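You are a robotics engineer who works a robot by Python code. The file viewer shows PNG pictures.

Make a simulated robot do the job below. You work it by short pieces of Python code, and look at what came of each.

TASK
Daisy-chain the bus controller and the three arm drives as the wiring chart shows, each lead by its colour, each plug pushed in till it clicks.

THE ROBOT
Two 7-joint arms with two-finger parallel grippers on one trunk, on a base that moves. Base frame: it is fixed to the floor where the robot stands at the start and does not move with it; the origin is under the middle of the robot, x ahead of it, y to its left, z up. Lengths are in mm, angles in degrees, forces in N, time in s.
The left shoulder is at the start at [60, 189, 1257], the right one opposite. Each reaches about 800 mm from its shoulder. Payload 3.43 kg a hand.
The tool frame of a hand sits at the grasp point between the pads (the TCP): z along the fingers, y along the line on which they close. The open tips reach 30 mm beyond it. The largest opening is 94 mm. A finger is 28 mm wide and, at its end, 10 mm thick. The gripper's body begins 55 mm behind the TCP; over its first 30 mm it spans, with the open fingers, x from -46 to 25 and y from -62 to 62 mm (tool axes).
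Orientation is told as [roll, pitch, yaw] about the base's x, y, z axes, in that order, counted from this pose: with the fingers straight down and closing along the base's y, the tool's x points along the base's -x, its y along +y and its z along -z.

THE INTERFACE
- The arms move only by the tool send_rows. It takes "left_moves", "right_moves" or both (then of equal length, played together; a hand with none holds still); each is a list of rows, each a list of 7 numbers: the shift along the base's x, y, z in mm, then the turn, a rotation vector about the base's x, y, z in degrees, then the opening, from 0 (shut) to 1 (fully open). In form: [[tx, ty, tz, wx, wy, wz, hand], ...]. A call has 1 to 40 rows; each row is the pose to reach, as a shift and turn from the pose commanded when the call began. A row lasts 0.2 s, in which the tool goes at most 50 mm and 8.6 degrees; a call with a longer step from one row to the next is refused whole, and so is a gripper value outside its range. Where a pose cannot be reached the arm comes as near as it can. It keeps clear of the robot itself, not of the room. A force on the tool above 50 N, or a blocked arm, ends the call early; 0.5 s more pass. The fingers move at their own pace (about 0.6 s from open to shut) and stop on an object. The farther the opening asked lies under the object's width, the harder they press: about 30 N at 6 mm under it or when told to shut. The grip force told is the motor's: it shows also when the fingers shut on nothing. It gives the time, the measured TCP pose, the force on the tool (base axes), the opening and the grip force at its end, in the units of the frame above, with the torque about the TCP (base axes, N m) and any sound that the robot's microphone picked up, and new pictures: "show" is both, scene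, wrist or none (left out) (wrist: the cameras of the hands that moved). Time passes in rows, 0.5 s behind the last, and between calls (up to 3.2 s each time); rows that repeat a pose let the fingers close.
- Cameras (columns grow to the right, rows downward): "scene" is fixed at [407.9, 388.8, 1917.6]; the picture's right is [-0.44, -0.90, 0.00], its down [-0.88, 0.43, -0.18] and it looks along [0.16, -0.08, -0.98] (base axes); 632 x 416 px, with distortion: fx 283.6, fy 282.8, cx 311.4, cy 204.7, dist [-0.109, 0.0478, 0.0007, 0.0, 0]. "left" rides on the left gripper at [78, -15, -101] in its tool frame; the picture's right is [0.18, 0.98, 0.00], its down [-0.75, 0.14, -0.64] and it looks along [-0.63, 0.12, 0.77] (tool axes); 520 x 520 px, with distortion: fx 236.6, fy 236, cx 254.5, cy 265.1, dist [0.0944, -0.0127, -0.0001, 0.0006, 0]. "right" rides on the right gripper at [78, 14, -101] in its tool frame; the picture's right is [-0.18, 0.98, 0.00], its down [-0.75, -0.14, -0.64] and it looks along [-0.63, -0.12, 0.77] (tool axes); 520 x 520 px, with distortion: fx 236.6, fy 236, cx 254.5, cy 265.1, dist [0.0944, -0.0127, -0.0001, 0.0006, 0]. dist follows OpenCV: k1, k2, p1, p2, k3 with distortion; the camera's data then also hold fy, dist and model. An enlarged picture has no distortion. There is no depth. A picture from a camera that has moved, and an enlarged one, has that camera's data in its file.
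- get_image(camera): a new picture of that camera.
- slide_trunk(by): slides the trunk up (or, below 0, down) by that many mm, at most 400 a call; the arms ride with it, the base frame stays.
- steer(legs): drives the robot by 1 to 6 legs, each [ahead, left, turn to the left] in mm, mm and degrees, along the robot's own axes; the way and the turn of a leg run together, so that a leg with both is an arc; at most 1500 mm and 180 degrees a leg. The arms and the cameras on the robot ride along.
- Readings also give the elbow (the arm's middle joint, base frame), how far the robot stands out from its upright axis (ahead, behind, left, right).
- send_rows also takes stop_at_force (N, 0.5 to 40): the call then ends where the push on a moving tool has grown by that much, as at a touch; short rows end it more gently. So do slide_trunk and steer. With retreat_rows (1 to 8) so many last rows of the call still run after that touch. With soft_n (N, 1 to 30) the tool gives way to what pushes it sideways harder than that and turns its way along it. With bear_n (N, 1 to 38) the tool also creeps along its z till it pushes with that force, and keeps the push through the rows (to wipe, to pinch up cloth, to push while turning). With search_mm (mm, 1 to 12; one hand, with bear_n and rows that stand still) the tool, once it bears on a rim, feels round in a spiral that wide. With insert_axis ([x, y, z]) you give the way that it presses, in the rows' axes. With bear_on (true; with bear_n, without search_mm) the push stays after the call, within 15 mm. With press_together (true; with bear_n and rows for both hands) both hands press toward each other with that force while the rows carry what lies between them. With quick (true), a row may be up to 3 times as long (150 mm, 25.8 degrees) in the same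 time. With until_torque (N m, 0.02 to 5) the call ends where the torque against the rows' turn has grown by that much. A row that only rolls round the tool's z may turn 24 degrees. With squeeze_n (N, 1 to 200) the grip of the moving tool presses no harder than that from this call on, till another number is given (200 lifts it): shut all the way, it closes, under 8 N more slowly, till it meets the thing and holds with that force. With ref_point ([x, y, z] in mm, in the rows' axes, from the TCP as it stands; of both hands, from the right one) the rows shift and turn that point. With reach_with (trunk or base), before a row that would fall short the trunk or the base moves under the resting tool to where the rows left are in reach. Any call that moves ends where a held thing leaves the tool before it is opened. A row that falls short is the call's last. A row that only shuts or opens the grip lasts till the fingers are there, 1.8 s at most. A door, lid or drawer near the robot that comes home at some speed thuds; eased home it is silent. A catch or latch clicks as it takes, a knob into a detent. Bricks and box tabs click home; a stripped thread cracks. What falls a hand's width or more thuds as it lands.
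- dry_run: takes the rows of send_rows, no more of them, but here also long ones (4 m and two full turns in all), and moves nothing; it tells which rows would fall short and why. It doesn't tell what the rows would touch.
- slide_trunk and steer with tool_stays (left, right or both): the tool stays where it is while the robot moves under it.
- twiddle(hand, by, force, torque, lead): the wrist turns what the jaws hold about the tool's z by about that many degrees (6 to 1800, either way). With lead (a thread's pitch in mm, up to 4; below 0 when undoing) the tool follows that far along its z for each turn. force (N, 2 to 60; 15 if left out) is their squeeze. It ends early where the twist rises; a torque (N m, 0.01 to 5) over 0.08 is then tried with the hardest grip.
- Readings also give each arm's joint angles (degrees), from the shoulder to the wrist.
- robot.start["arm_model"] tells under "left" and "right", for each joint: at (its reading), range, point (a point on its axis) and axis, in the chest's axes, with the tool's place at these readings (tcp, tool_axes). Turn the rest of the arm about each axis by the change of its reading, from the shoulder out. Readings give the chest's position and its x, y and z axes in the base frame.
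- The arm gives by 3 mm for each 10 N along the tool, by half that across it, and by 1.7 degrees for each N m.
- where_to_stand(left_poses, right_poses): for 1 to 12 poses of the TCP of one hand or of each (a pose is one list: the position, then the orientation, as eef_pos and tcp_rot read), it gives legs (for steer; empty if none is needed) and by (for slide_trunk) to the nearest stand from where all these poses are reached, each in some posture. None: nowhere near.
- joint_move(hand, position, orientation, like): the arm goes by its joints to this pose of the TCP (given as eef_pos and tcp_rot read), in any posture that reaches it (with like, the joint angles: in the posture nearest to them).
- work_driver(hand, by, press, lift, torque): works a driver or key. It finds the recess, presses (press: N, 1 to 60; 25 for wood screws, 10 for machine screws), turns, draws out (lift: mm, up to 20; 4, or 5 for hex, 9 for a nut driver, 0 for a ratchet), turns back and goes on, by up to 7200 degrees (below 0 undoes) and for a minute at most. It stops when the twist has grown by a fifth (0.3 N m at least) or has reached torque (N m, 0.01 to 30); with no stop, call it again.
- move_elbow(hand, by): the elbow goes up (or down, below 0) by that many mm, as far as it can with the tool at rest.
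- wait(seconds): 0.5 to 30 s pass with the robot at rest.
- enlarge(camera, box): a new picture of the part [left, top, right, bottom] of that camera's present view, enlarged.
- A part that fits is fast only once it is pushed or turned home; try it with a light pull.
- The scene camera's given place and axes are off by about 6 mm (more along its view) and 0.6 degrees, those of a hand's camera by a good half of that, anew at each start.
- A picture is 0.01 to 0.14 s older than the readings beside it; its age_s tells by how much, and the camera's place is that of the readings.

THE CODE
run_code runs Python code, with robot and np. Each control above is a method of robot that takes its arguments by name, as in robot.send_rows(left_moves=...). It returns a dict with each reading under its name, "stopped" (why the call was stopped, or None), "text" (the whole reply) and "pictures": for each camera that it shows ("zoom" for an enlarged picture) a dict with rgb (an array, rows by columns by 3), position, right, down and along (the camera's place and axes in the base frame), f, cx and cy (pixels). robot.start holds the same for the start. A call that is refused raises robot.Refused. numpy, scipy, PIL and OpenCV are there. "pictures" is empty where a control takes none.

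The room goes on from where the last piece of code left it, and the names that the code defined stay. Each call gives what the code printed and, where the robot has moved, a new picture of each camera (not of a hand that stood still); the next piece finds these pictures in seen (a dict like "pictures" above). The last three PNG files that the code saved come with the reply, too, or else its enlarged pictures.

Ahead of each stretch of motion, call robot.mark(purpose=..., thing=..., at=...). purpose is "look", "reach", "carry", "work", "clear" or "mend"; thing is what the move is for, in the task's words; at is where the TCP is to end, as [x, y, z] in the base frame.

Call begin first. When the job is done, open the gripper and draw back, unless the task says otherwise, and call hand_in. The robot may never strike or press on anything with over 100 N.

Request:
begin()

```text
The code runs in /workdir/runs/start0.
clock: 0.0
left_eef_pos: [308.5, 362.4, 1165.1]
left_tcp_rot: [-0.1, 0.1, 0.0]
left_wrist_force: [0.0, -0.3, 0.8]
left_torque: [0.0, -0.01, 0.01]
left_gripper_width: 93.9
left_finger_force: 0.1
left_joint angles: [34.8, 4.6, 15.4, 119.4, 0.0, 40.6, -34.8]
left_elbow: [142.5, 246.2, 1553.9]
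right_eef_pos: [349.5, 9.1, 1177.4]
right_tcp_rot: [-0.1, 0.0, 0.0]
right_wrist_force: [0.0, 0.0, -0.2]
right_torque: [0.0, 0.01, 0.0]
right_gripper_width: 94.0
right_finger_force: 0.2
right_joint angles: [-34.2, 12.1, 11.8, 109.5, 0.0, 46.6, 34.2]
right_elbow: [167.6, -115.8, 1542.8]
trunk travel left (down, up): [-829.0, 161.0]
robot x, y, heading: [0.9, -1.0, -0.1]
stands out: [404.0, 230.0, 424.0, 279.0]
chest position: [0.2, 0.7, 1257.3]
chest axes: [[1.0, 0.0, -0.0009], [0.0, 1.0, -0.0009], [0.0009, 0.0009, 1.0]]
at 0 s; pictures: scene, right, left
```

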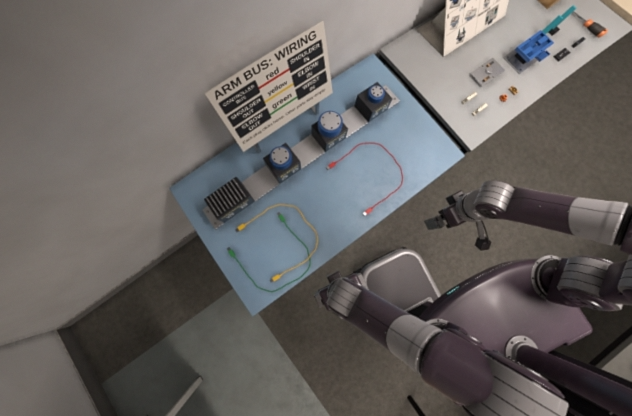

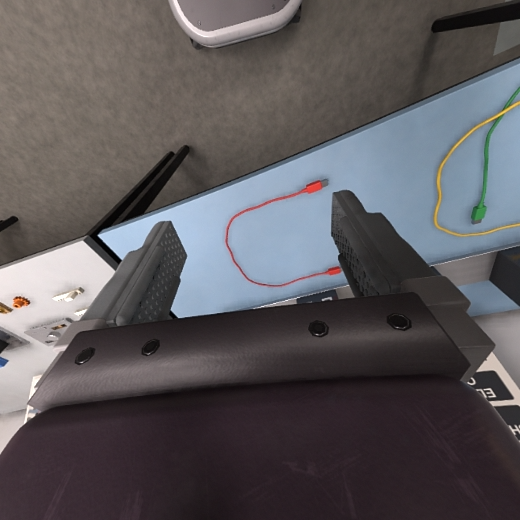

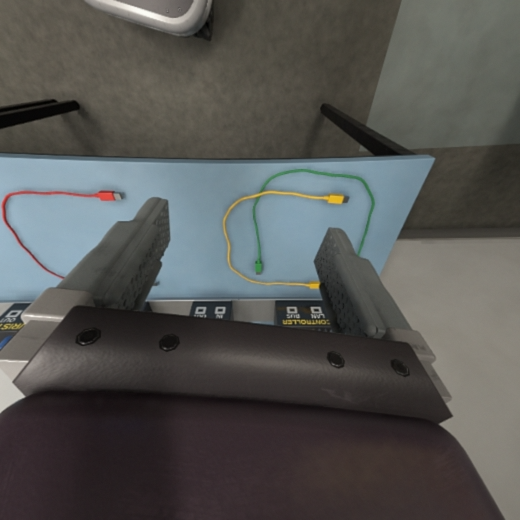

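```python
from PIL import Image
print(robot.start.keys())
for k,v in robot.start['pictures'].items():
    print(k,{a:b for a,b in v.items() if a!='rgb'})
print(robot.start['arm_model'])
r=robot.enlarge(camera='scene',box=[195,10,345,160]); Image.fromarray(r['pictures']['zoom']['rgb']).save('a.png')
print(r['text'], r['pictures']['zoom']['rgb'].shape)
r=robot.enlarge(camera='scene',box=[190,160,340,310]); Image.fromarray(r['pictures']['zoom']['rgb']).save('b.png')
r=robot.enlarge(camera='scene',box=[260,70,420,230]); Image.fromarray(r['pictures']['zoom']['rgb']).save('c.png')
```

```text
dict_keys(['stopped', 'text', 'clock', 'left_eef_pos', 'left_tcp_rot', 'left_wrist_force', 'left_torque', 'left_gripper_width', 'left_finger_force', 'left_joint angles', 'left_elbow', 'right_eef_pos', 'right_tcp_rot', 'right_wrist_force', 'right_torque', 'right_gripper_width', 'right_finger_force', 'right_joint angles', 'right_elbow', 'trunk travel left (down, up)', 'robot x, y, heading', 'stands out', 'chest position', 'chest axes', 'pictures', 'arm_model'])
scene {'position': array([ 407.9,  388.8, 1917.6]), 'right': array([-0.4396, -0.8982,  0.    ]), 'down': array([-0.8836,  0.4324, -0.1799]), 'along': array([ 0.1616, -0.0791, -0.9837]), 'f': 283.6, 'cx': 311.4, 'cy': 204.7, 'fy': 282.8, 'dist': array([-0.109 ,  0.0478,  0.0007,  0.    ,  0.    ]), 'model': 'radial', 'age_s': 0.123}
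right {'position': array([ 273.9,   22.6, 1278.5]), 'right': array([ 1.842e-01,  9.829e-01, -6.000e-04]), 'down': array([ 0.7535, -0.1408,  0.6422]), 'along': array([ 0.6311, -0.1188, -0.7665]), 'f': 236.6, 'cx': 254.5, 'cy': 265.1, 'fy': 236.0, 'dist': array([ 0.0944, -0.0127, -0.0001,  0.0006,  0.    ]), 'model': 'radial', 'age_s': 0.041}
left {'position': array([ 230.9,  347.1, 1266.4]), 'right': array([-0.1842,  0.9829, -0.0018]), 'down': array([0.7537, 0.1424, 0.6416]), 'along': array([ 0.6309,  0.1168, -0.767 ]), 'f': 236.6, 'cx': 254.5, 'cy': 265.1, 'fy': 236.0, 'dist': array([ 0.0944, -0.0127, -0.0001,  0.0006,  0.    ]), 'model': 'radial', 'age_s': 0.022}
{'left': {'at': [34.83, 4.55, 15.44, 119.42, -0.01, 40.59, -34.83], 'range': [[-129.0, 129.0], [-18.0, 155.0], [-26.0, 95.0], [2.0, 147.0], [-164.0, 164.0], [-115.0, 55.0], [-172.0, 172.0]], 'point': [[59.0, 187.7, -99.4], [58.9, 187.6, 0.6], [69.1, 194.7, 158.9], [140.3, 244.2, 296.4], [208.1, 291.4, 253.3], [306.5, 359.9, 113.8], [306.6, 360.0, 43.8]], 'axis': [[-0.0009, -0.0009, 1.0], [-0.5712, 0.8208, 0.0003], [-0.5712, 0.8208, 0.0003], [-0.5712, 0.8208, 0.0003], [-0.5347, -0.3724, 0.7586], [-0.5711, 0.8209, 0.0003], [-0.0009, -0.001, 1.0]], 'slides': [False, False, False, False, False, False, False], 'tcp': [306.7, 360.1, -91.2], 'tool_axes': [[-1.0, 0.0, -0.0009], [0.0, 1.0, 0.001], [0.0009, 0.001, -1.0]]}, 'right': {'at': [-34.23, 12.07, 11.8, 109.53, 0.0, 46.59, 34.23], 'range': [[-129.0, 129.0], [-18.0, 155.0], [-26.0, 95.0], [2.0, 147.0], [-164.0, 164.0], [-115.0, 55.0], [-172.0, 172.0]], 'point': [[59.0, -189.9, -99.7], [58.9, -190.0, 0.3], [86.2, -171.5, 155.6], [165.4, -117.6, 286.8], [237.2, -68.8, 252.7], [347.8, 6.4, 126.5], [347.8, 6.5, 56.5]], 'axis': [[0.0009, 0.0009, -1.0], [-0.5625, 0.8268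, 0.0003], [-0.5625, 0.8268, 0.0003], [-0.5625, 0.8268, 0.0003], [0.6013, 0.4093, -0.6862], [-0.5625, 0.8268, 0.0003], [0.001, 0.001, -1.0]], 'slides': [False, False, False, False, False, False, False], 'tcp': [348.0, 6.7, -78.5], 'tool_axes': [[-1.0, 0.0, -0.001], [0.0, 1.0, 0.001], [0.001, 0.001, -1.0]]}}
2.57 times; it has an f, cx and cy of its own (415, 632, 3)
at 0 s; pictures: a.png, b.png, c.png
```

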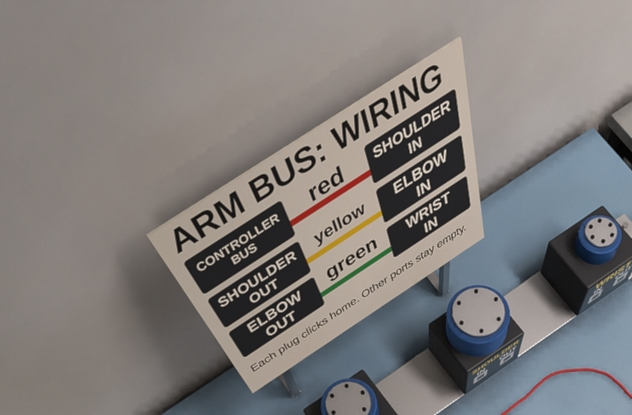

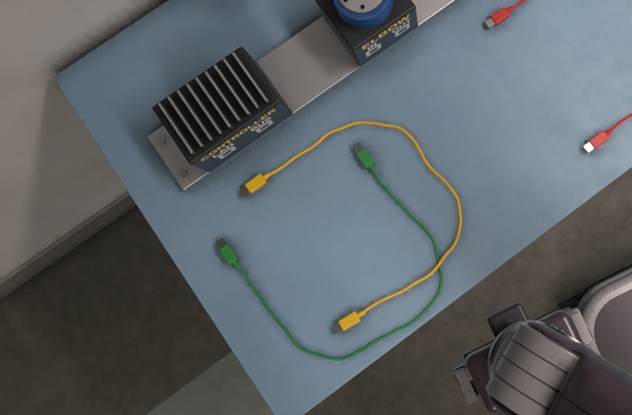

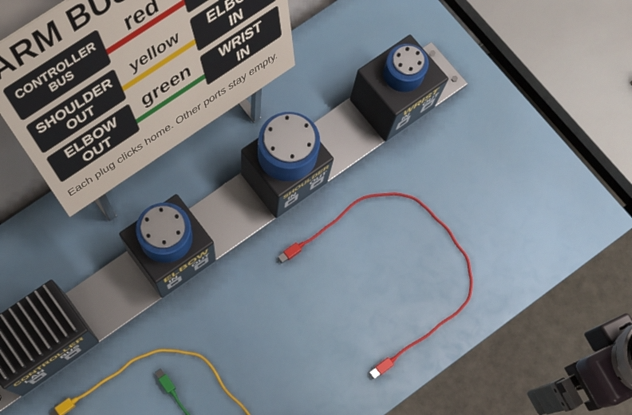

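```python
Z={}
def zoom(cam,box,name):
    r=robot.enlarge(camera=cam,box=box); p=r['pictures']['zoom']; Image.fromarray(p['rgb']).save(name+'.png'); Z[name]=p
    print(name,r['text'],p['rgb'].shape,{a:b for a,b in p.items() if a!='rgb'})
    return p
zoom('left',[260,260,350,350],'a')
zoom('left',[170,260,260,350],'b')
zoom('left',[0,270,80,350],'c')
```

```text
a 5.83 times; it has an f, cx and cy of its own (520, 520, 3) {'position': array([ 230.9,  347.1, 1266.4]), 'right': array([-0.1842,  0.9829, -0.0018]), 'down': array([0.7537, 0.1424, 0.6416]), 'along': array([ 0.6309,  0.1168, -0.767 ]), 'f': 1378.2, 'cx': -29.9, 'cy': 29.9, 'age_s': 0.022}
b 5.83 times; it has an f, cx and cy of its own (520, 520, 3) {'position': array([ 230.9,  347.1, 1266.4]), 'right': array([-0.1842,  0.9829, -0.0018]), 'down': array([0.7537, 0.1424, 0.6416]), 'along': array([ 0.6309,  0.1168, -0.767 ]), 'f': 1378.2, 'cx': 487.2, 'cy': 29.9, 'age_s': 0.022}
c 6.81 times; it has an f, cx and cy of its own (520, 520, 3) {'position': array([ 230.9,  347.1, 1266.4]), 'right': array([-0.1842,  0.9829, -0.0018]), 'down': array([0.7537, 0.1424, 0.6416]), 'along': array([ 0.6309,  0.1168, -0.767 ]), 'f': 1610.5, 'cx': 1627.1, 'cy': -31.0, 'age_s': 0.022}
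at 0 s; pictures: a.png, b.png, c.png
```

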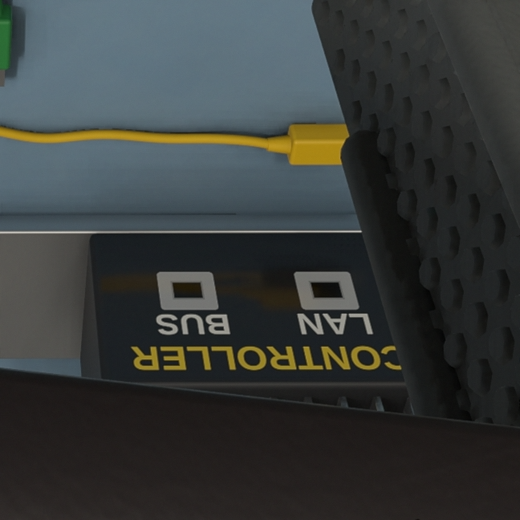

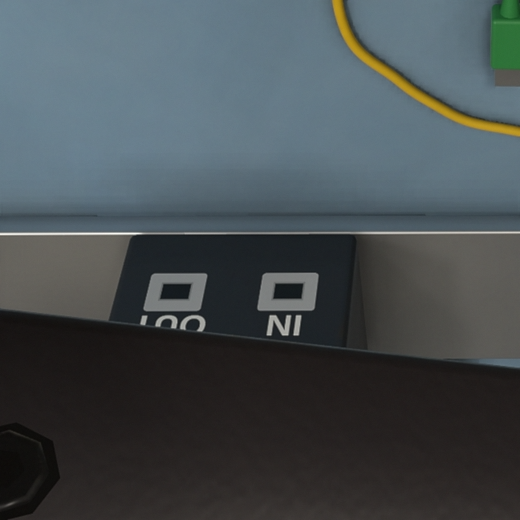

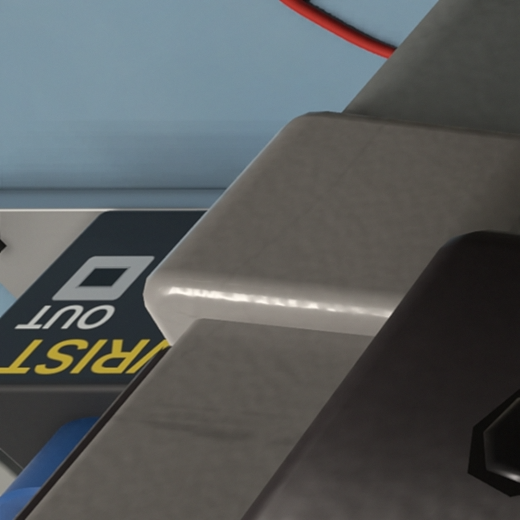

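```python
zoom('left',[295,160,375,240],'a')
zoom('left',[70,160,150,240],'b')
zoom('right',[275,145,355,225],'c')
```

```text
a 6.60 times; it has an f, cx and cy of its own (520, 520, 3) {'position': array([ 230.9,  347.1, 1266.4]), 'right': array([-0.1842,  0.9829, -0.0018]), 'down': array([0.7537, 0.1424, 0.6416]), 'along': array([ 0.6309,  0.1168, -0.767 ]), 'f': 1562.5, 'cx': -259.6, 'cy': 681.9, 'age_s': 0.022}
b 6.66 times; it has an f, cx and cy of its own (520, 520, 3) {'position': array([ 230.9,  347.1, 1266.4]), 'right': array([-0.1842,  0.9829, -0.0018]), 'down': array([0.7537, 0.1424, 0.6416]), 'along': array([ 0.6309,  0.1168, -0.767 ]), 'f': 1576.1, 'cx': 1183.6, 'cy': 679.8, 'age_s': 0.022}
c 6.62 times; it has an f, cx and cy of its own (520, 520, 3) {'position': array([ 273.9,   22.6, 1278.5]), 'right': array([ 1.842e-01,  9.829e-01, -6.000e-04]), 'down': array([ 0.7535, -0.1408,  0.6422]), 'along': array([ 0.6311, -0.1188, -0.7665]), 'f': 1565.5, 'cx': -132.3, 'cy': 779.7, 'age_s': 0.041}
at 0 s; pictures: a.png, b.png, c.png
```

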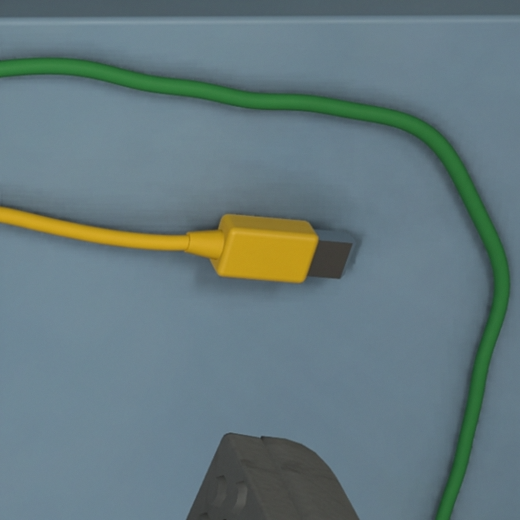

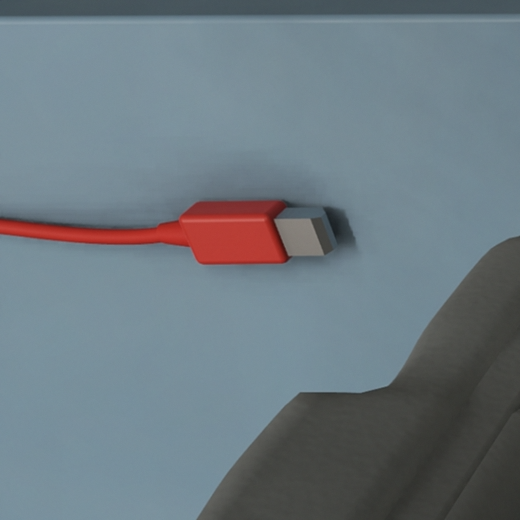

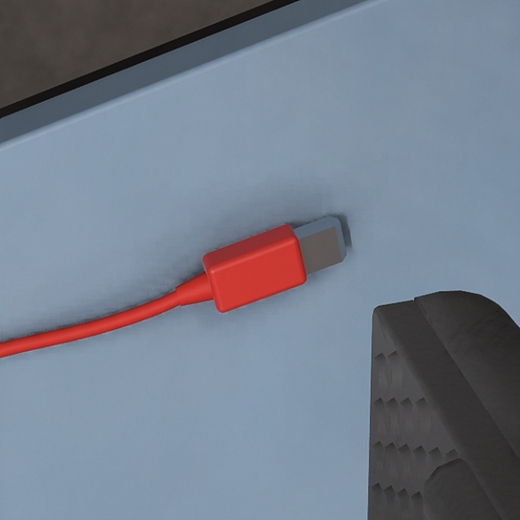

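```python
zoom('scene',[200,170,305,240],'d')
zoom('scene',[255,125,360,195],'e')
zoom('scene',[305,85,410,155],'f')
```

```text
d 5.80 times; it has an f, cx and cy of its own (415, 632, 3) {'position': array([ 407.9,  388.8, 1917.6]), 'right': array([-0.4396, -0.8982,  0.    ]), 'down': array([-0.8836,  0.4324, -0.1799]), 'along': array([ 0.1616, -0.0791, -0.9837]), 'f': 1646.0, 'cx': 663.7, 'cy': 205.9, 'age_s': 0.123}
e 5.82 times; it has an f, cx and cy of its own (415, 632, 3) {'position': array([ 407.9,  388.8, 1917.6]), 'right': array([-0.4396, -0.8982,  0.    ]), 'down': array([-0.8836,  0.4324, -0.1799]), 'along': array([ 0.1616, -0.0791, -0.9837]), 'f': 1650.1, 'cx': 339.0, 'cy': 471.3, 'age_s': 0.123}
f 5.61 times; it has an f, cx and cy of its own (415, 632, 3) {'position': array([ 407.9,  388.8, 1917.6]), 'right': array([-0.4396, -0.8982,  0.    ]), 'down': array([-0.8836,  0.4324, -0.1799]), 'along': array([ 0.1616, -0.0791, -0.9837]), 'f': 1591.5, 'cx': 48.8, 'cy': 695.4, 'age_s': 0.123}
at 0 s; pictures: d.png, e.png, f.png
```

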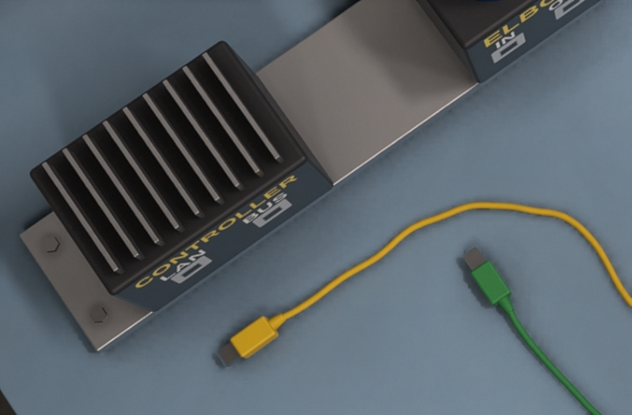

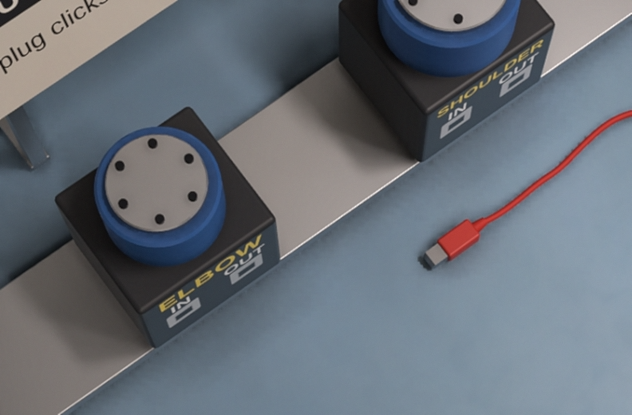

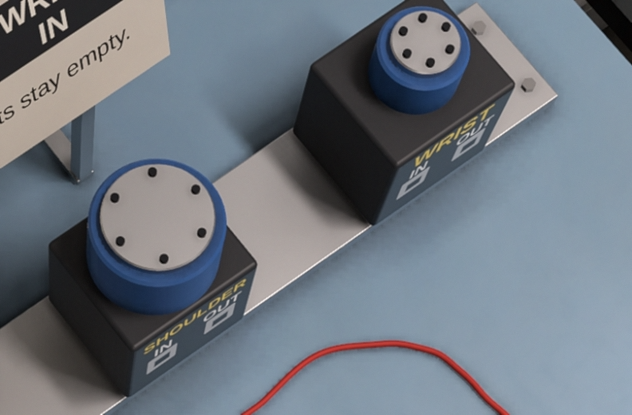

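```python
import cv2
np.set_printoptions(precision=2,suppress=True)
def ray(p,uv):
    u,v=uv
    if 'dist' in p and p['dist'] is not None:
        K=np.array([[p['f'],0,p['cx']],[0,p.get('fy',p['f']),p['cy']],[0,0,1]])
        x,y=cv2.undistortPointsIter(np.array([[[u,v]]],float),K,np.array(p['dist'],float),None,None,(3,50,1e-9))[0,0]
    else:
        x=(u-p['cx'])/p['f']; y=(v-p['cy'])/p['f']
    d=np.array(p['along'])+x*np.array(p['right'])+y*np.array(p['down'])
    return np.array(p['position'],float),d/np.linalg.norm(d)
def tri(*obs):
    A=np.zeros((3,3));b=np.zeros(3);rs=[]
    for p,uv in obs:
        o,d=ray(p,uv);M=np.eye(3)-np.outer(d,d);A+=M;b+=M@o;rs.append((o,M))
    X=np.linalg.solve(A,b)
    return X,[round(float(np.linalg.norm(M@(X-o))),2) for o,M in rs]
def onz(p,uv,z):
    o,d=ray(p,uv);return o+d*(z-o[2])/d[2]
def onplane(p,uv,P,n):
    o,d=ray(p,uv);return o+d*((np.array(P)-o)@n)/(d@n)
def proj(p,X):
    X=np.atleast_2d(np.array(X,float))-p['position']
    c=np.stack([X@p['right'],X@p['down'],X@p['along']],1)
    if 'dist' in p:
        K=np.array([[p['f'],0,p['cx']],[0,p.get('fy',p['f']),p['cy']],[0,0,1]])
        return cv2.projectPoints(c,np.zeros(3),np.zeros(3),K,np.array(p['dist'],float))[0][:,0]
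    return np.stack([p['cx']+p['f']*c[:,0]/c[:,2],p['cy']+p['f']*c[:,1]/c[:,2]],1)
Z0=dict(Z)
S0=robot.start['pictures']
zoom('left',[260,260,350,350],'lc');zoom('left',[170,260,260,350],'le');zoom('left',[0,270,80,350],'lw')
Z0=dict(Z)
print('red near top',tri((Z['b'],(232,241)),(Z['c'],(258,273))))
print('red near nose',tri((Z['b'],(299,237)),(Z['c'],(320,249))))
print('BUS',tri((Z['lc'],(187,290)),(Z['d'],(271,213))))
print('LAN',tri((Z['lc'],(326,290)),(Z['d'],(191,270))))
print('EIN',tri((Z['le'],(288,291)),(Z['e'],(183,312))))
print('EOUT',tri((Z['le'],(175,291)),(Z['e'],(246,268))))
print('WOUT',tri((Z['lw'],(103,277)),(Z['f'],(468,147))))
print('yel near',tri((S0['left'],(336,200)),(S0['scene'],(276.5,277))))
print('green mid',tri((S0['left'],(259,267)),(S0['scene'],(282,217.5)),(S0['right'],(478,213))))
print('table corner',tri((S0['left'],(435,157)),(S0['scene'],(252,315))))
print('table corner',tri((S0['right'],(98,235)),(S0['scene'],(465,154))))
```

```text
lc 5.83 times; it has an f, cx and cy of its own (520, 520, 3) {'position': array([ 230.9,  347.1, 1266.4]), 'right': array([-0.18,  0.98, -0.  ]), 'down': array([0.75, 0.14, 0.64]), 'along': array([ 0.63,  0.12, -0.77]), 'f': 1378.2, 'cx': -29.9, 'cy': 29.9, 'age_s': 0.022}
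le 5.83 times; it has an f, cx and cy of its own (520, 520, 3) {'position': array([ 230.9,  347.1, 1266.4]), 'right': array([-0.18,  0.98, -0.  ]), 'down': array([0.75, 0.14, 0.64]), 'along': array([ 0.63,  0.12, -0.77]), 'f': 1378.2, 'cx': 487.2, 'cy': 29.9, 'age_s': 0.022}
lw 6.81 times; it has an f, cx and cy of its own (520, 520, 3) {'position': array([ 230.9,  347.1, 1266.4]), 'right': array([-0.18,  0.98, -0.  ]), 'down': array([0.75, 0.14, 0.64]), 'along': array([ 0.63,  0.12, -0.77]), 'f': 1610.5, 'cx': 1627.1, 'cy': -31.0, 'age_s': 0.022}
red near top (array([479.58, 103.75, 820.88]), [2.11, 2.11])
red near nose (array([476.19, 122.49, 818.6 ]), [1.77, 1.77])
BUS (array([688.52, 532.86, 868.47]), [2.12, 2.12])
LAN (array([677.3 , 594.13, 868.03]), [2.18, 2.18])
EIN (array([720.09, 349.03, 871.96]), [0.89, 0.89])
EOUT (array([728.78, 299.44, 872.52]), [0.5, 0.5])
WOUT (array([ 804.76, -132.43,  877.44]), [3.43, 3.43])
yel near (array([397.17, 538.18, 833.22]), [2.46, 2.46])
green mid (array([598.01, 424.51, 819.69]), [4.04, 5.24, 4.97])
table corner (array([307.43, 690.46, 796.59]), [1.61, 1.61])
table corner (array([ 499.73, -370.59,  824.9 ]), [1.63, 1.63])
at 0 s; pictures: lc.png, le.png, lw.png
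```

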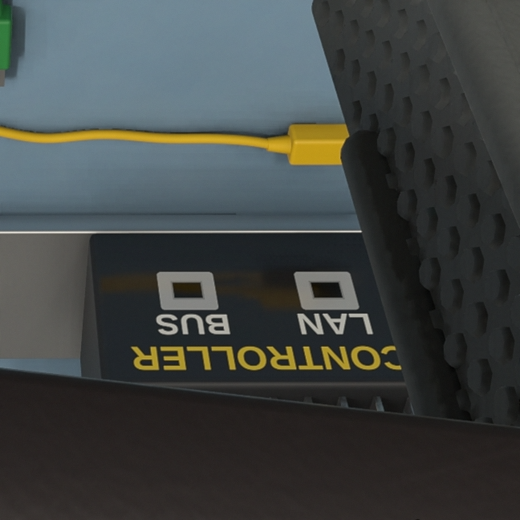

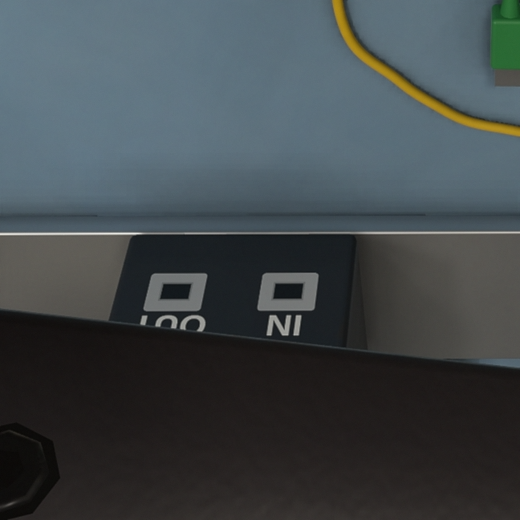

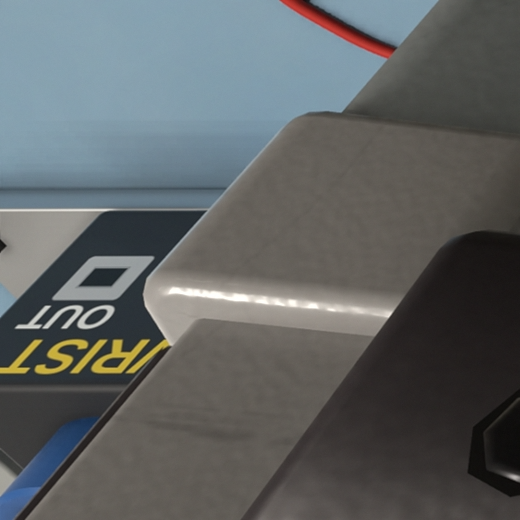

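```python
th=np.radians(10.0); N=np.array([np.cos(th),np.sin(th),0]); U=np.array([-np.sin(th),np.cos(th),0]); ZZ=np.array([0,0,1.])
def b(X): X=np.array(X,float); return np.array([X@N,X@U,X[2]])
def w(n,u,z): return n*N+u*U+z*ZZ
for nm,X in [('BUS',[688.52, 532.86, 868.47]),('LAN',[677.3 , 594.13, 868.03]),('EIN',[720.09, 349.03, 871.96]),('EOUT',[728.78, 299.44, 872.52]),('WOUT',[ 804.76, -132.43,  877.44])]: print(nm,b(X))
P0=w(770,0,0)
for nm,p,uv in [('SIN','e',(456,122)),('SOUT','e',(515,81)),('WIN','f',(412,185)),('sh top L','e',(428,113)),('sh top R','e',(555,25)),('sh bot L','e',(420,161)),('sh bot R','e',(541,77)),('el top L','e',(140,315)),('el top R','e',(276,220)),('el bot L','e',(153,347)),('el bot R','e',(280,259)),('c top L','d',(111,294)),('c top R','d',(306,160)),('c bot R','d',(333,184)),('w top L','f',(396,167)),('w bot L','f',(371,225))]:
    print(nm,b(onplane(Z[p],uv,P0,N)))
p=zoom('scene',[160,60,470,320],'big')
def topdown(p,z,n0,n1,u0,u1,s=1.0):
    uu,nn=np.meshgrid(np.arange(u1,u0,-1/s),np.arange(n1,n0,-1/s))
    X=nn.reshape(-1,1)*N+uu.reshape(-1,1)*U+z*ZZ
    q=proj(p,X).reshape(nn.shape+(2,)).astype(np.float32)
    return cv2.remap(p['rgb'],q[...,0],q[...,1],cv2.INTER_CUBIC)
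im=topdown(p,818,380,920,-480,660).copy()
for n in range(400,920,100): cv2.line(im,(0,920-n),(1140,920-n),(255,255,255),1); cv2.putText(im,str(n),(0,920-n),0,0.4,(255,255,0))
for u in range(-400,660,100): cv2.line(im,(660-u,0),(660-u,540),(255,255,255),1); cv2.putText(im,str(u),(660-u,12),0,0.4,(255,255,0))
zoom('left',[30,180,200,350],'fl');zoom('left',[290,210,420,340],'fr')
Image.fromarray(im).save('map.png')
```

```text
BUS [770.59 405.2  868.47]
LAN [770.18 467.49 868.03]
EIN [769.76 218.69 871.96]
EOUT [769.71 168.34 872.52]
WOUT [ 769.54 -270.16  877.44]
SIN [770.    -4.12 871.77]
SOUT [770.   -53.75 871.72]
WIN [ 770.   -226.37  870.53]
sh top L [770.    22.79 925.15]
sh top R [770.   -79.01 925.1 ]
sh bot L [770.    24.23 843.6 ]
sh bot R [770.   -80.11 843.01]
el top L [770.   246.74 920.98]
el top R [770.   142.07 922.24]
el bot L [770.   247.3  843.54]
el bot R [770.   142.41 842.6 ]
c top L [770.   508.62 923.65]
c top R [770.   366.53 921.61]
c bot R [770.   365.48 841.56]
w top L [ 770.   -196.1   928.29]
w bot L [ 770.   -195.55  846.03]
big 1.52 times; it has an f, cx and cy of its own (415, 632, 3) {'position': array([ 407.9,  388.8, 1917.6]), 'right': array([-0.44, -0.9 ,  0.  ]), 'down': array([-0.88,  0.43, -0.18]), 'along': array([ 0.16, -0.08, -0.98]), 'f': 429.8, 'cx': 309.9, 'cy': 231.8, 'age_s': 0.123}
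fl 3.10 times; it has an f, cx and cy of its own (520, 520, 3) {'position': array([ 230.9,  347.1, 1266.4]), 'right': array([-0.18,  0.98, -0.  ]), 'down': array([0.75, 0.14, 0.64]), 'along': array([ 0.63,  0.12, -0.77]), 'f': 733.3, 'cx': 669.6, 'cy': 260.1, 'age_s': 0.022}
fr 4.03 times; it has an f, cx and cy of its own (520, 520, 3) {'position': array([ 230.9,  347.1, 1266.4]), 'right': array([-0.18,  0.98, -0.  ]), 'down': array([0.75, 0.14, 0.64]), 'along': array([ 0.63,  0.12, -0.77]), 'f': 953.1, 'cx': -130.8, 'cy': 220.7, 'age_s': 0.022}
at 0 s; pictures: fl.png, fr.png, map.png
```

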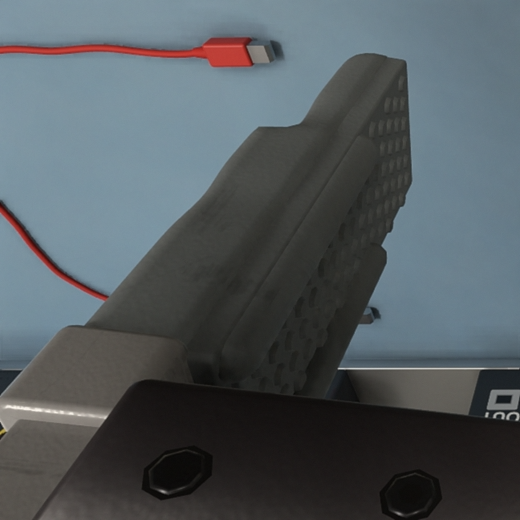

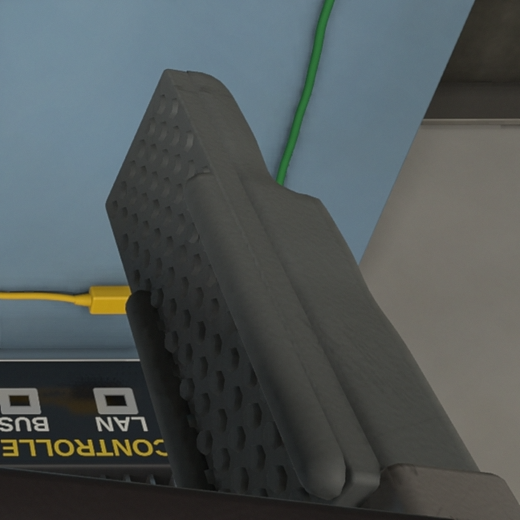

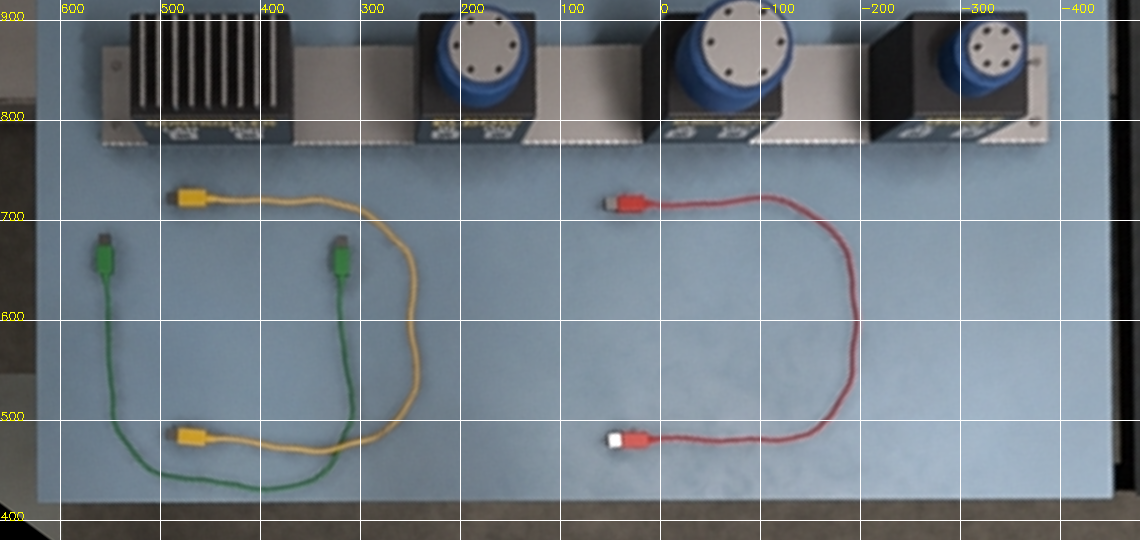

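```python
from scipy.spatial.transform import Rotation as Rot
R0=np.diag([-1.,1,-1])
def Rm(rpy): return Rot.from_euler('xyz',rpy,degrees=True).as_matrix()@R0
def rpy(R): return Rot.from_matrix(R@R0.T).as_euler('xyz',degrees=True)
st=robot.start
def totool(p,pos,R):
    q=dict(p); q['position']=R.T@(p['position']-np.array(pos))
    for k in ['right','down','along']: q[k]=R.T@p[k]
    return q
RL=Rm(st['left_tcp_rot']);PL=np.array(st['left_eef_pos'])
print(st['left_eef_pos'],st['left_tcp_rot'])
q=totool(Z['fl'],PL,RL);print(q['position'])
for uv in [(405,60),(412,180),(387,255),(372,140),(232,372)]: print(onplane(q,uv,[0,-47,0],np.array([0,1.,0])))
q=totool(Z['fr'],PL,RL)
for uv in [(166,69),(106,205),(127,300),(188,190),(320,495)]: print(onplane(q,uv,[0,47,0],np.array([0,1.,0])))
def zoom(cam,box,name,save=True):
    r=robot.enlarge(camera=cam,box=[int(round(x)) for x in box]); p=r['pictures']['zoom']; Z[name]=p
    if save: Image.fromarray(p['rgb']).save(name+'.png')
    return p
def zat(cam,X,name,half=43,save=False):
    p=robot.get_image(camera=cam)['pictures'][cam]
    u,v=proj(p,X)[0]
    H,W=p['rgb'].shape[:2]
    hx=half*W/H;hy=half
    u=np.clip(u,hx,W-hx);v=np.clip(v,hy,H-hy)
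    return zoom(cam,[u-hx,v-hy,u+hx,v+hy],name,save)
def sheet(names,fn,cols=3):
    ims=[Z[n]['rgb'] if isinstance(n,str) else n for n in names]
    H=max(i.shape[0] for i in ims);W=max(i.shape[1] for i in ims)
    rows=(len(ims)+cols-1)//cols
    out=np.zeros((H*rows,W*min(cols,len(ims)),3),np.uint8)
    for k,i in enumerate(ims): out[k//cols*H:k//cols*H+i.shape[0],k%cols*W:k%cols*W+i.shape[1]]=i
    Image.fromarray(out).save(fn)
plug0={'rf':w(717,30,825),'rn':w(481,25,825),'yf':w(722,468,825),'yn':w(483,468,825),'gm':w(658,319,825),'gl':w(659,556,825)}
for k,X in plug0.items():
    zat('scene',X,'s_'+k,half=35); zat('left',X,'l_'+k); zat('right',X,'r_'+k)
sheet(['s_'+k for k in plug0],'a.png');sheet(['l_'+k for k in plug0],'b.png');sheet(['r_'+k for k in plug0],'c.png')
```

```text
[308.5, 362.4, 1165.1] [-0.1, 0.1, 0.0]
[  77.78  -15.48 -101.14]
[ 21.24 -47.     6.7 ]
[ -2.11 -47.     7.48]
[ -6.32 -47.    -8.36]
[ 17.23 -47.   -10.8 ]
[ 17.32 -47.   -54.06]
[ 7.   47.   33.88]
[-21.85  47.    33.6 ]
[-24.05  47.    11.31]
[ 0.61 47.    9.95]
[  1.47  47.   -42.96]
at 0 s; pictures: a.png, b.png, c.png
```

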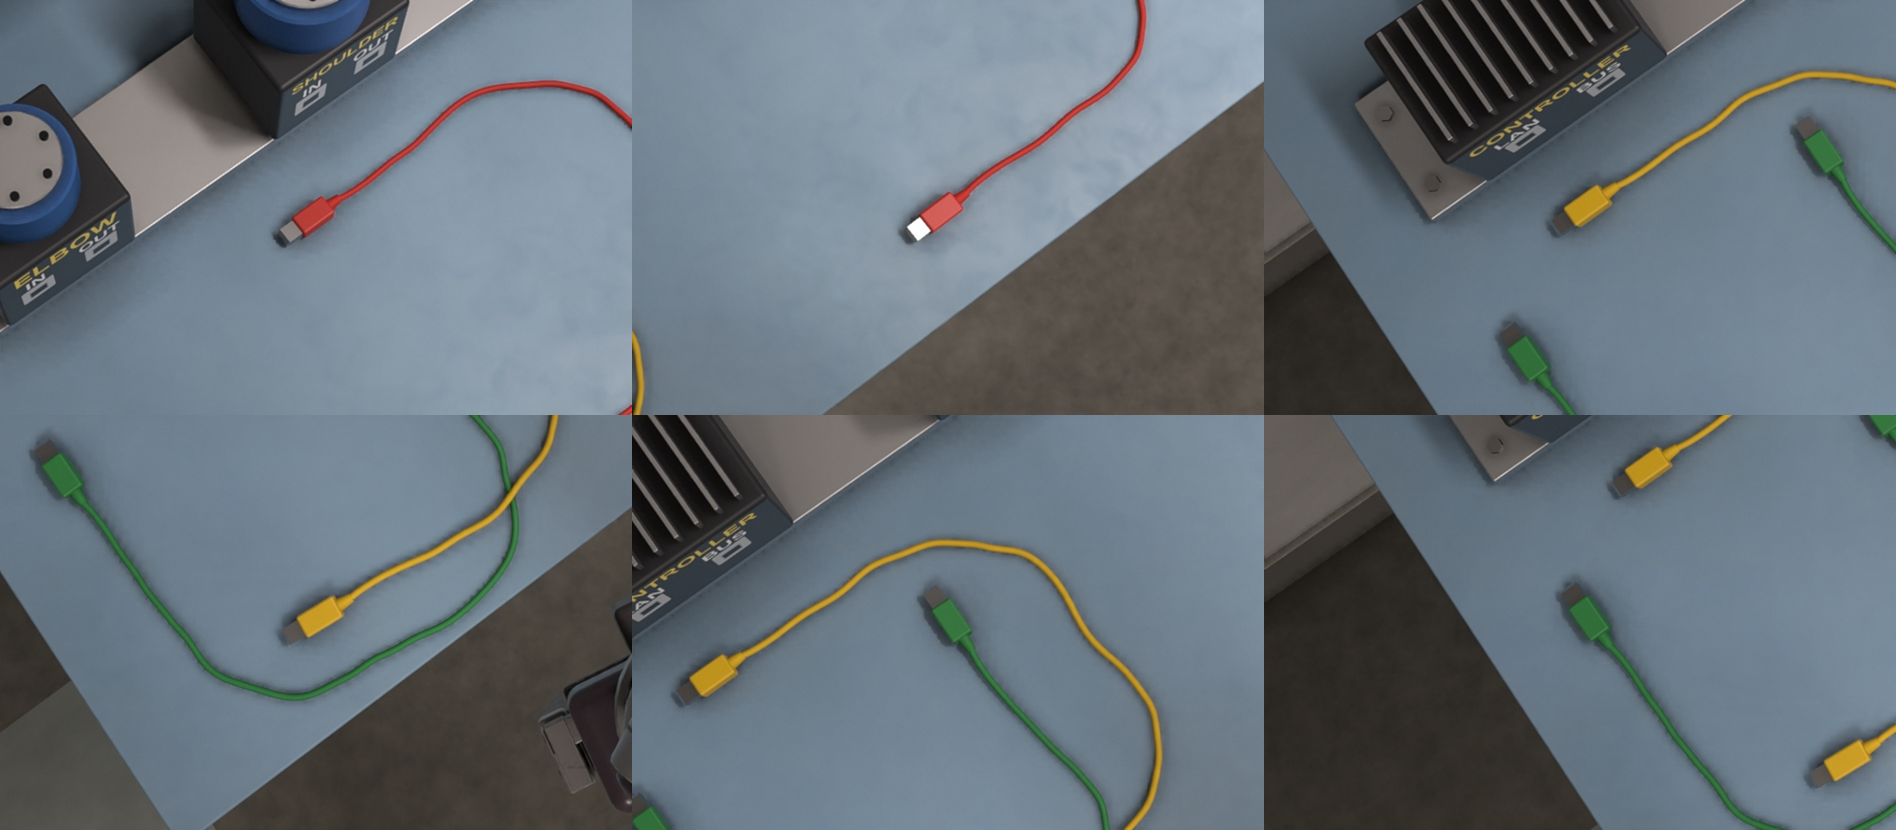

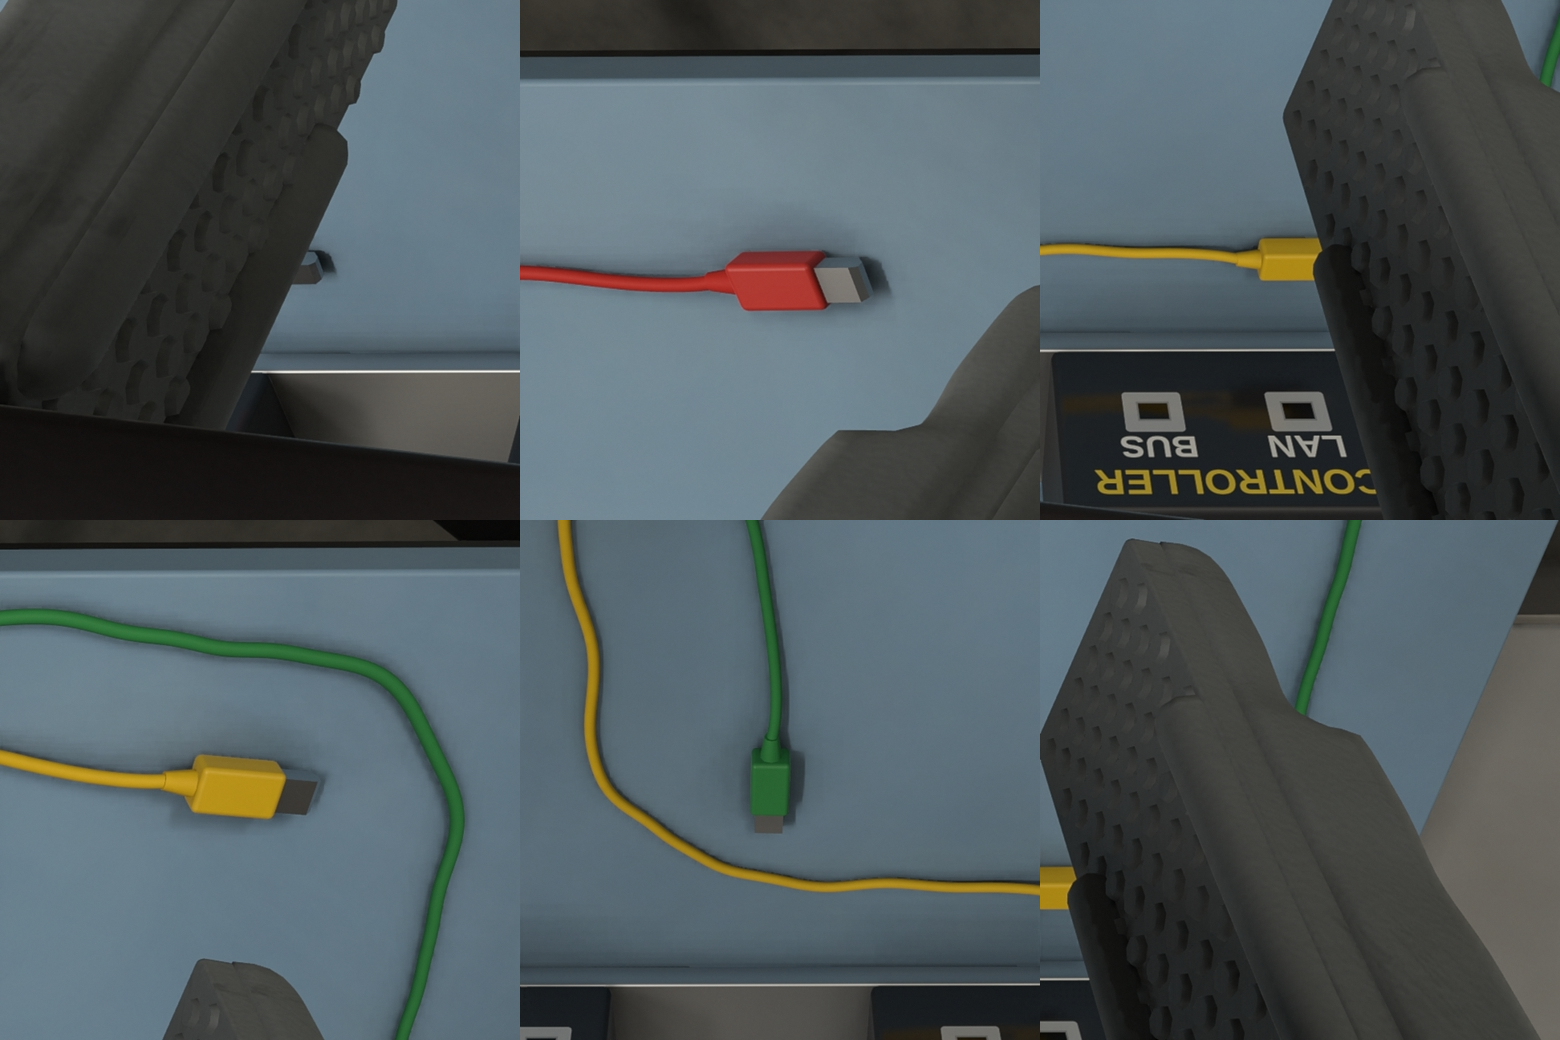

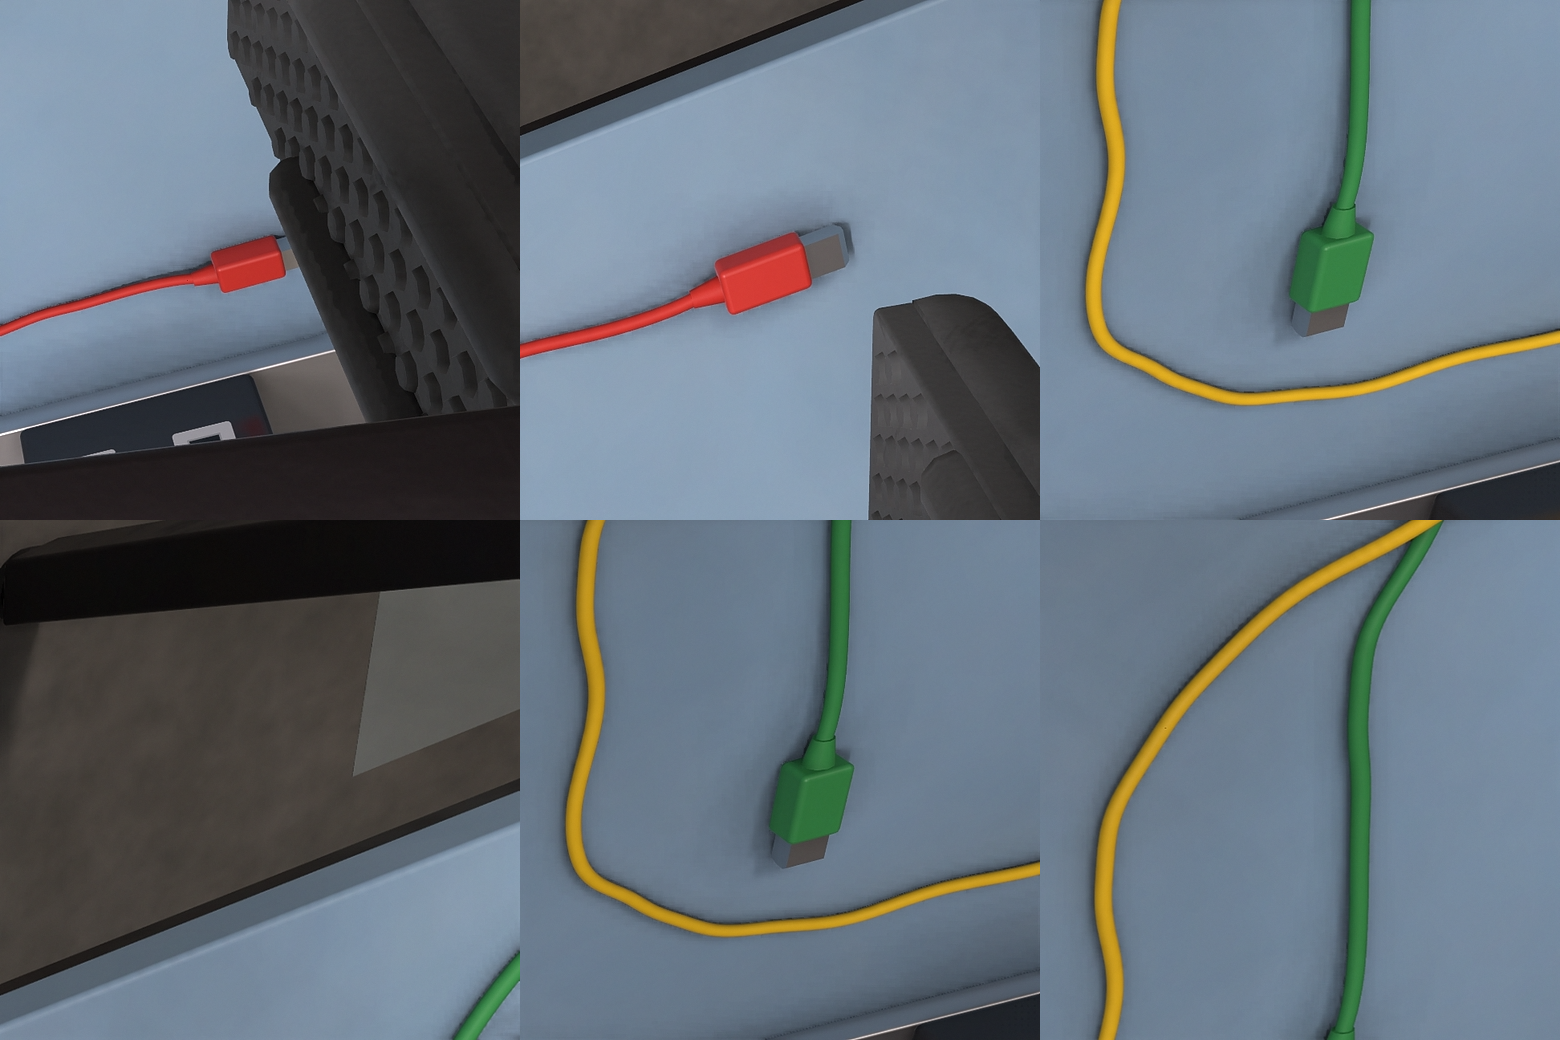

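```python
from scipy.optimize import least_squares
def adj(p,c):
    # c: 3 shifts (cam axes), 3 rotations (deg, cam axes)
    q=dict(p);C=np.stack([p['right'],p['down'],p['along']],1)
    u_,s_,v_=np.linalg.svd(C);C=u_@v_
    q['position']=p['position']+C@c[:3]
    C2=C@Rot.from_rotvec(np.radians(c[3:6])).as_matrix()
    q['right'],q['down'],q['along']=C2.T
    return q
Z['S']=S0['scene'];Z['L']=S0['left'];Z['R']=S0['right']
obs=[('s','s_rf','rf',(314,216)),('r','r_rf','rf',(250,269)),
('s','s_rn','rn',(310,212)),('l','l_rn','rn',(259,288)),('r','r_rn','rn',(246,278)),
('s','s_yn','yn',(319,201)),('l','l_yn','yn',(239,273)),
('s','s_gm','gm',(320,206)),('l','l_gm','gm',(249,270)),('r','r_gm','gm',(299,285)),
('s','s_yf','yf',(323,205)),('s','s_gl','gl',(323,205)),
('s','s_yf','yfr',(354,187)),('l','l_yf','yfr',(198,259)),
('l','lc','BUS',(187,290)),('s','d','BUS',(271,213)),('l','lc','LAN',(326,290)),('s','d','LAN',(191,270)),
('l','le','EIN',(288,291)),('s','e','EIN',(183,312)),('l','le','EOUT',(175,291)),('s','e','EOUT',(246,268)),
('l','lw','WOUT',(103,277)),('s','f','WOUT',(468,147)),('s','e','SIN',(456,122)),('s','e','SOUT',(515,81)),('s','f','WIN',(412,185)),
('s','e','shbl',(420,161)),('r','r_rf','shbl',(252,375)),('l','l_rf','shbl',(267,374))]
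plugs=['rf','rn','yf','yn','gm','gl'];ports=['LAN','BUS','EIN','EOUT','SIN','SOUT','WIN','WOUT']
def unpack(x):
    c={'s':x[0:6],'l':x[6:12],'r':x[12:18]};zp,zq,n0,sl=x[18:22];P={}
    for i,k in enumerate(plugs):P[k]=w(x[22+2*i],x[23+2*i],zp)
    for i,k in enumerate(ports):P[k]=w(n0+sl*x[34+i]/1000,x[34+i],zq)
    P['yfr']=x[42:45];P['shbl']=x[45:48]
    return c,P
def res(x):
    c,P=unpack(x);r=[]
    for cam,pn,k,uv in obs:r+=list((proj(adj(Z[pn],c[cam]),P[k])[0]-uv)/1.5)
    r+=list(c['s']/[5,5,8,.5,.5,.5])+list(c['l']/[3,3,4,.3,.3,.3])+list(c['r']/[3,3,4,.3,.3,.3])
    return np.array(r)
x0=np.r_[np.zeros(18),825,870,770,0,np.concatenate([b(plug0[k])[:2] for k in plugs]),467,405,218,168,-4,-54,-226,-270,w(722,440,825),w(770,24,843)]
s=least_squares(res,x0);c,P=unpack(s.x);print(c,s.x[18:22],np.sqrt(np.diag(np.linalg.inv(s.jac.T@s.jac)))[18:22]);print(s.fun)
for k in P:print(k,b(P[k]))
zp=s.x[18]
q=adj(Z['l_yn'],c['l'])
print([b(onz(q,uv,zp)) for uv in [(204,250),(285,255),(273,298),(193,292)]])
q=adj(Z['l_rn'],c['l'])
print([b(onz(q,uv,zp)) for uv in [(207,266),(292,266),(305,309),(224,309)]])
print([b(onz(q,uv,zp-2)) for uv in [(294,268),(329,268),(341,303),(307,303)]])
A=onz(q,(250,266),zp);print(b(onplane(q,(262,252),A,N)))
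q=adj(Z['le'],c['l'])
print([b(onplane(q,uv,P['EIN'],N)) for uv in [(261,273),(318,272),(316,311),(257,311),(275,283),(304,283),(302,299),(273,299),(280,234),(280,215)]])
```

```text
{'s': array([ 0.28, -2.1 , -1.58,  0.4 , -0.12, -0.35]), 'l': array([-0.45, -1.18, -0.85,  0.1 ,  0.07,  0.27]), 'r': array([1.14, 0.26, 0.32, 0.08, 0.02, 0.  ])} [818.99 857.83 784.73  -8.35] [6.08 5.97 5.99 4.01]
[ 0.19 -0.15  0.13 -0.03 -0.62 -0.33 -0.3  -0.51  0.26  0.27  0.28  0.71
 -0.1   0.37 -0.27 -1.08  0.06 -0.52  0.08 -0.21 -0.   -0.   -0.   -0.
 -0.18  0.2  -0.17  0.03  0.17  0.17  0.23 -0.08 -0.15 -0.01 -0.53 -0.38
  0.16  0.04  0.48  0.28  0.17  0.19  0.52  0.31  0.16 -0.2  -0.16 -0.77
  0.21  0.3   0.18  0.25 -0.09 -0.14 -0.26  0.76 -0.53 -0.04  0.12  0.53
  0.06 -0.42 -0.2   0.79 -0.23 -0.71 -0.15 -0.39 -0.21  0.34  0.22  0.89
  0.38  0.09  0.08  0.28  0.05  0.  ]
rf [725.68  24.79 818.99]
rn [489.2   20.24 818.99]
yf [729.04 464.77 818.99]
yn [489.49 464.17 818.99]
gm [666.79 314.29 818.99]
gl [666.39 553.86 818.99]
LAN [780.81 468.98 857.83]
BUS [781.34 405.5  857.83]
EIN [782.93 214.89 857.83]
EOUT [783.37 163.16 857.83]
SIN [784.83 -12.64 857.83]
SOUT [785.25 -63.2  857.83]
WIN [ 786.72 -238.68  857.83]
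WOUT [ 787.15 -290.61  857.83]
yfr [727.35 441.56 817.39]
shbl [786.46  15.17 822.92]
[array([481.53, 451.13, 818.99]), array([483.04, 477.66, 818.99]), array([497.95, 477.35, 818.99]), array([496.01, 450.54, 818.99])]
[array([482.18,   6.58, 818.99]), array([482.  ,  33.53, 818.99]), array([496.56,  32.46, 818.99]), array([496.74,   6.27, 818.99])]
[array([483.54,  32.72, 816.99]), array([483.46,  43.88, 816.99]), array([495.34,  43.66, 816.99]), array([495.42,  32.64, 816.99])]
[482.09  19.04 808.1 ]
[array([782.93, 201.11, 847.23]), array([782.93, 227.47, 846.51]), array([782.93, 228.66, 869.23]), array([782.93, 202.05, 869.34]), array([782.93, 208.29, 853.13]), array([782.93, 221.63, 853.07]), array([782.93, 221.65, 862.4 ]), array([782.93, 208.46, 862.46]), array([782.93, 207.2 , 823.21]), array([782.93, 205.82, 811.02])]
at 0 s; pictures: none, as the robot has not moved
```

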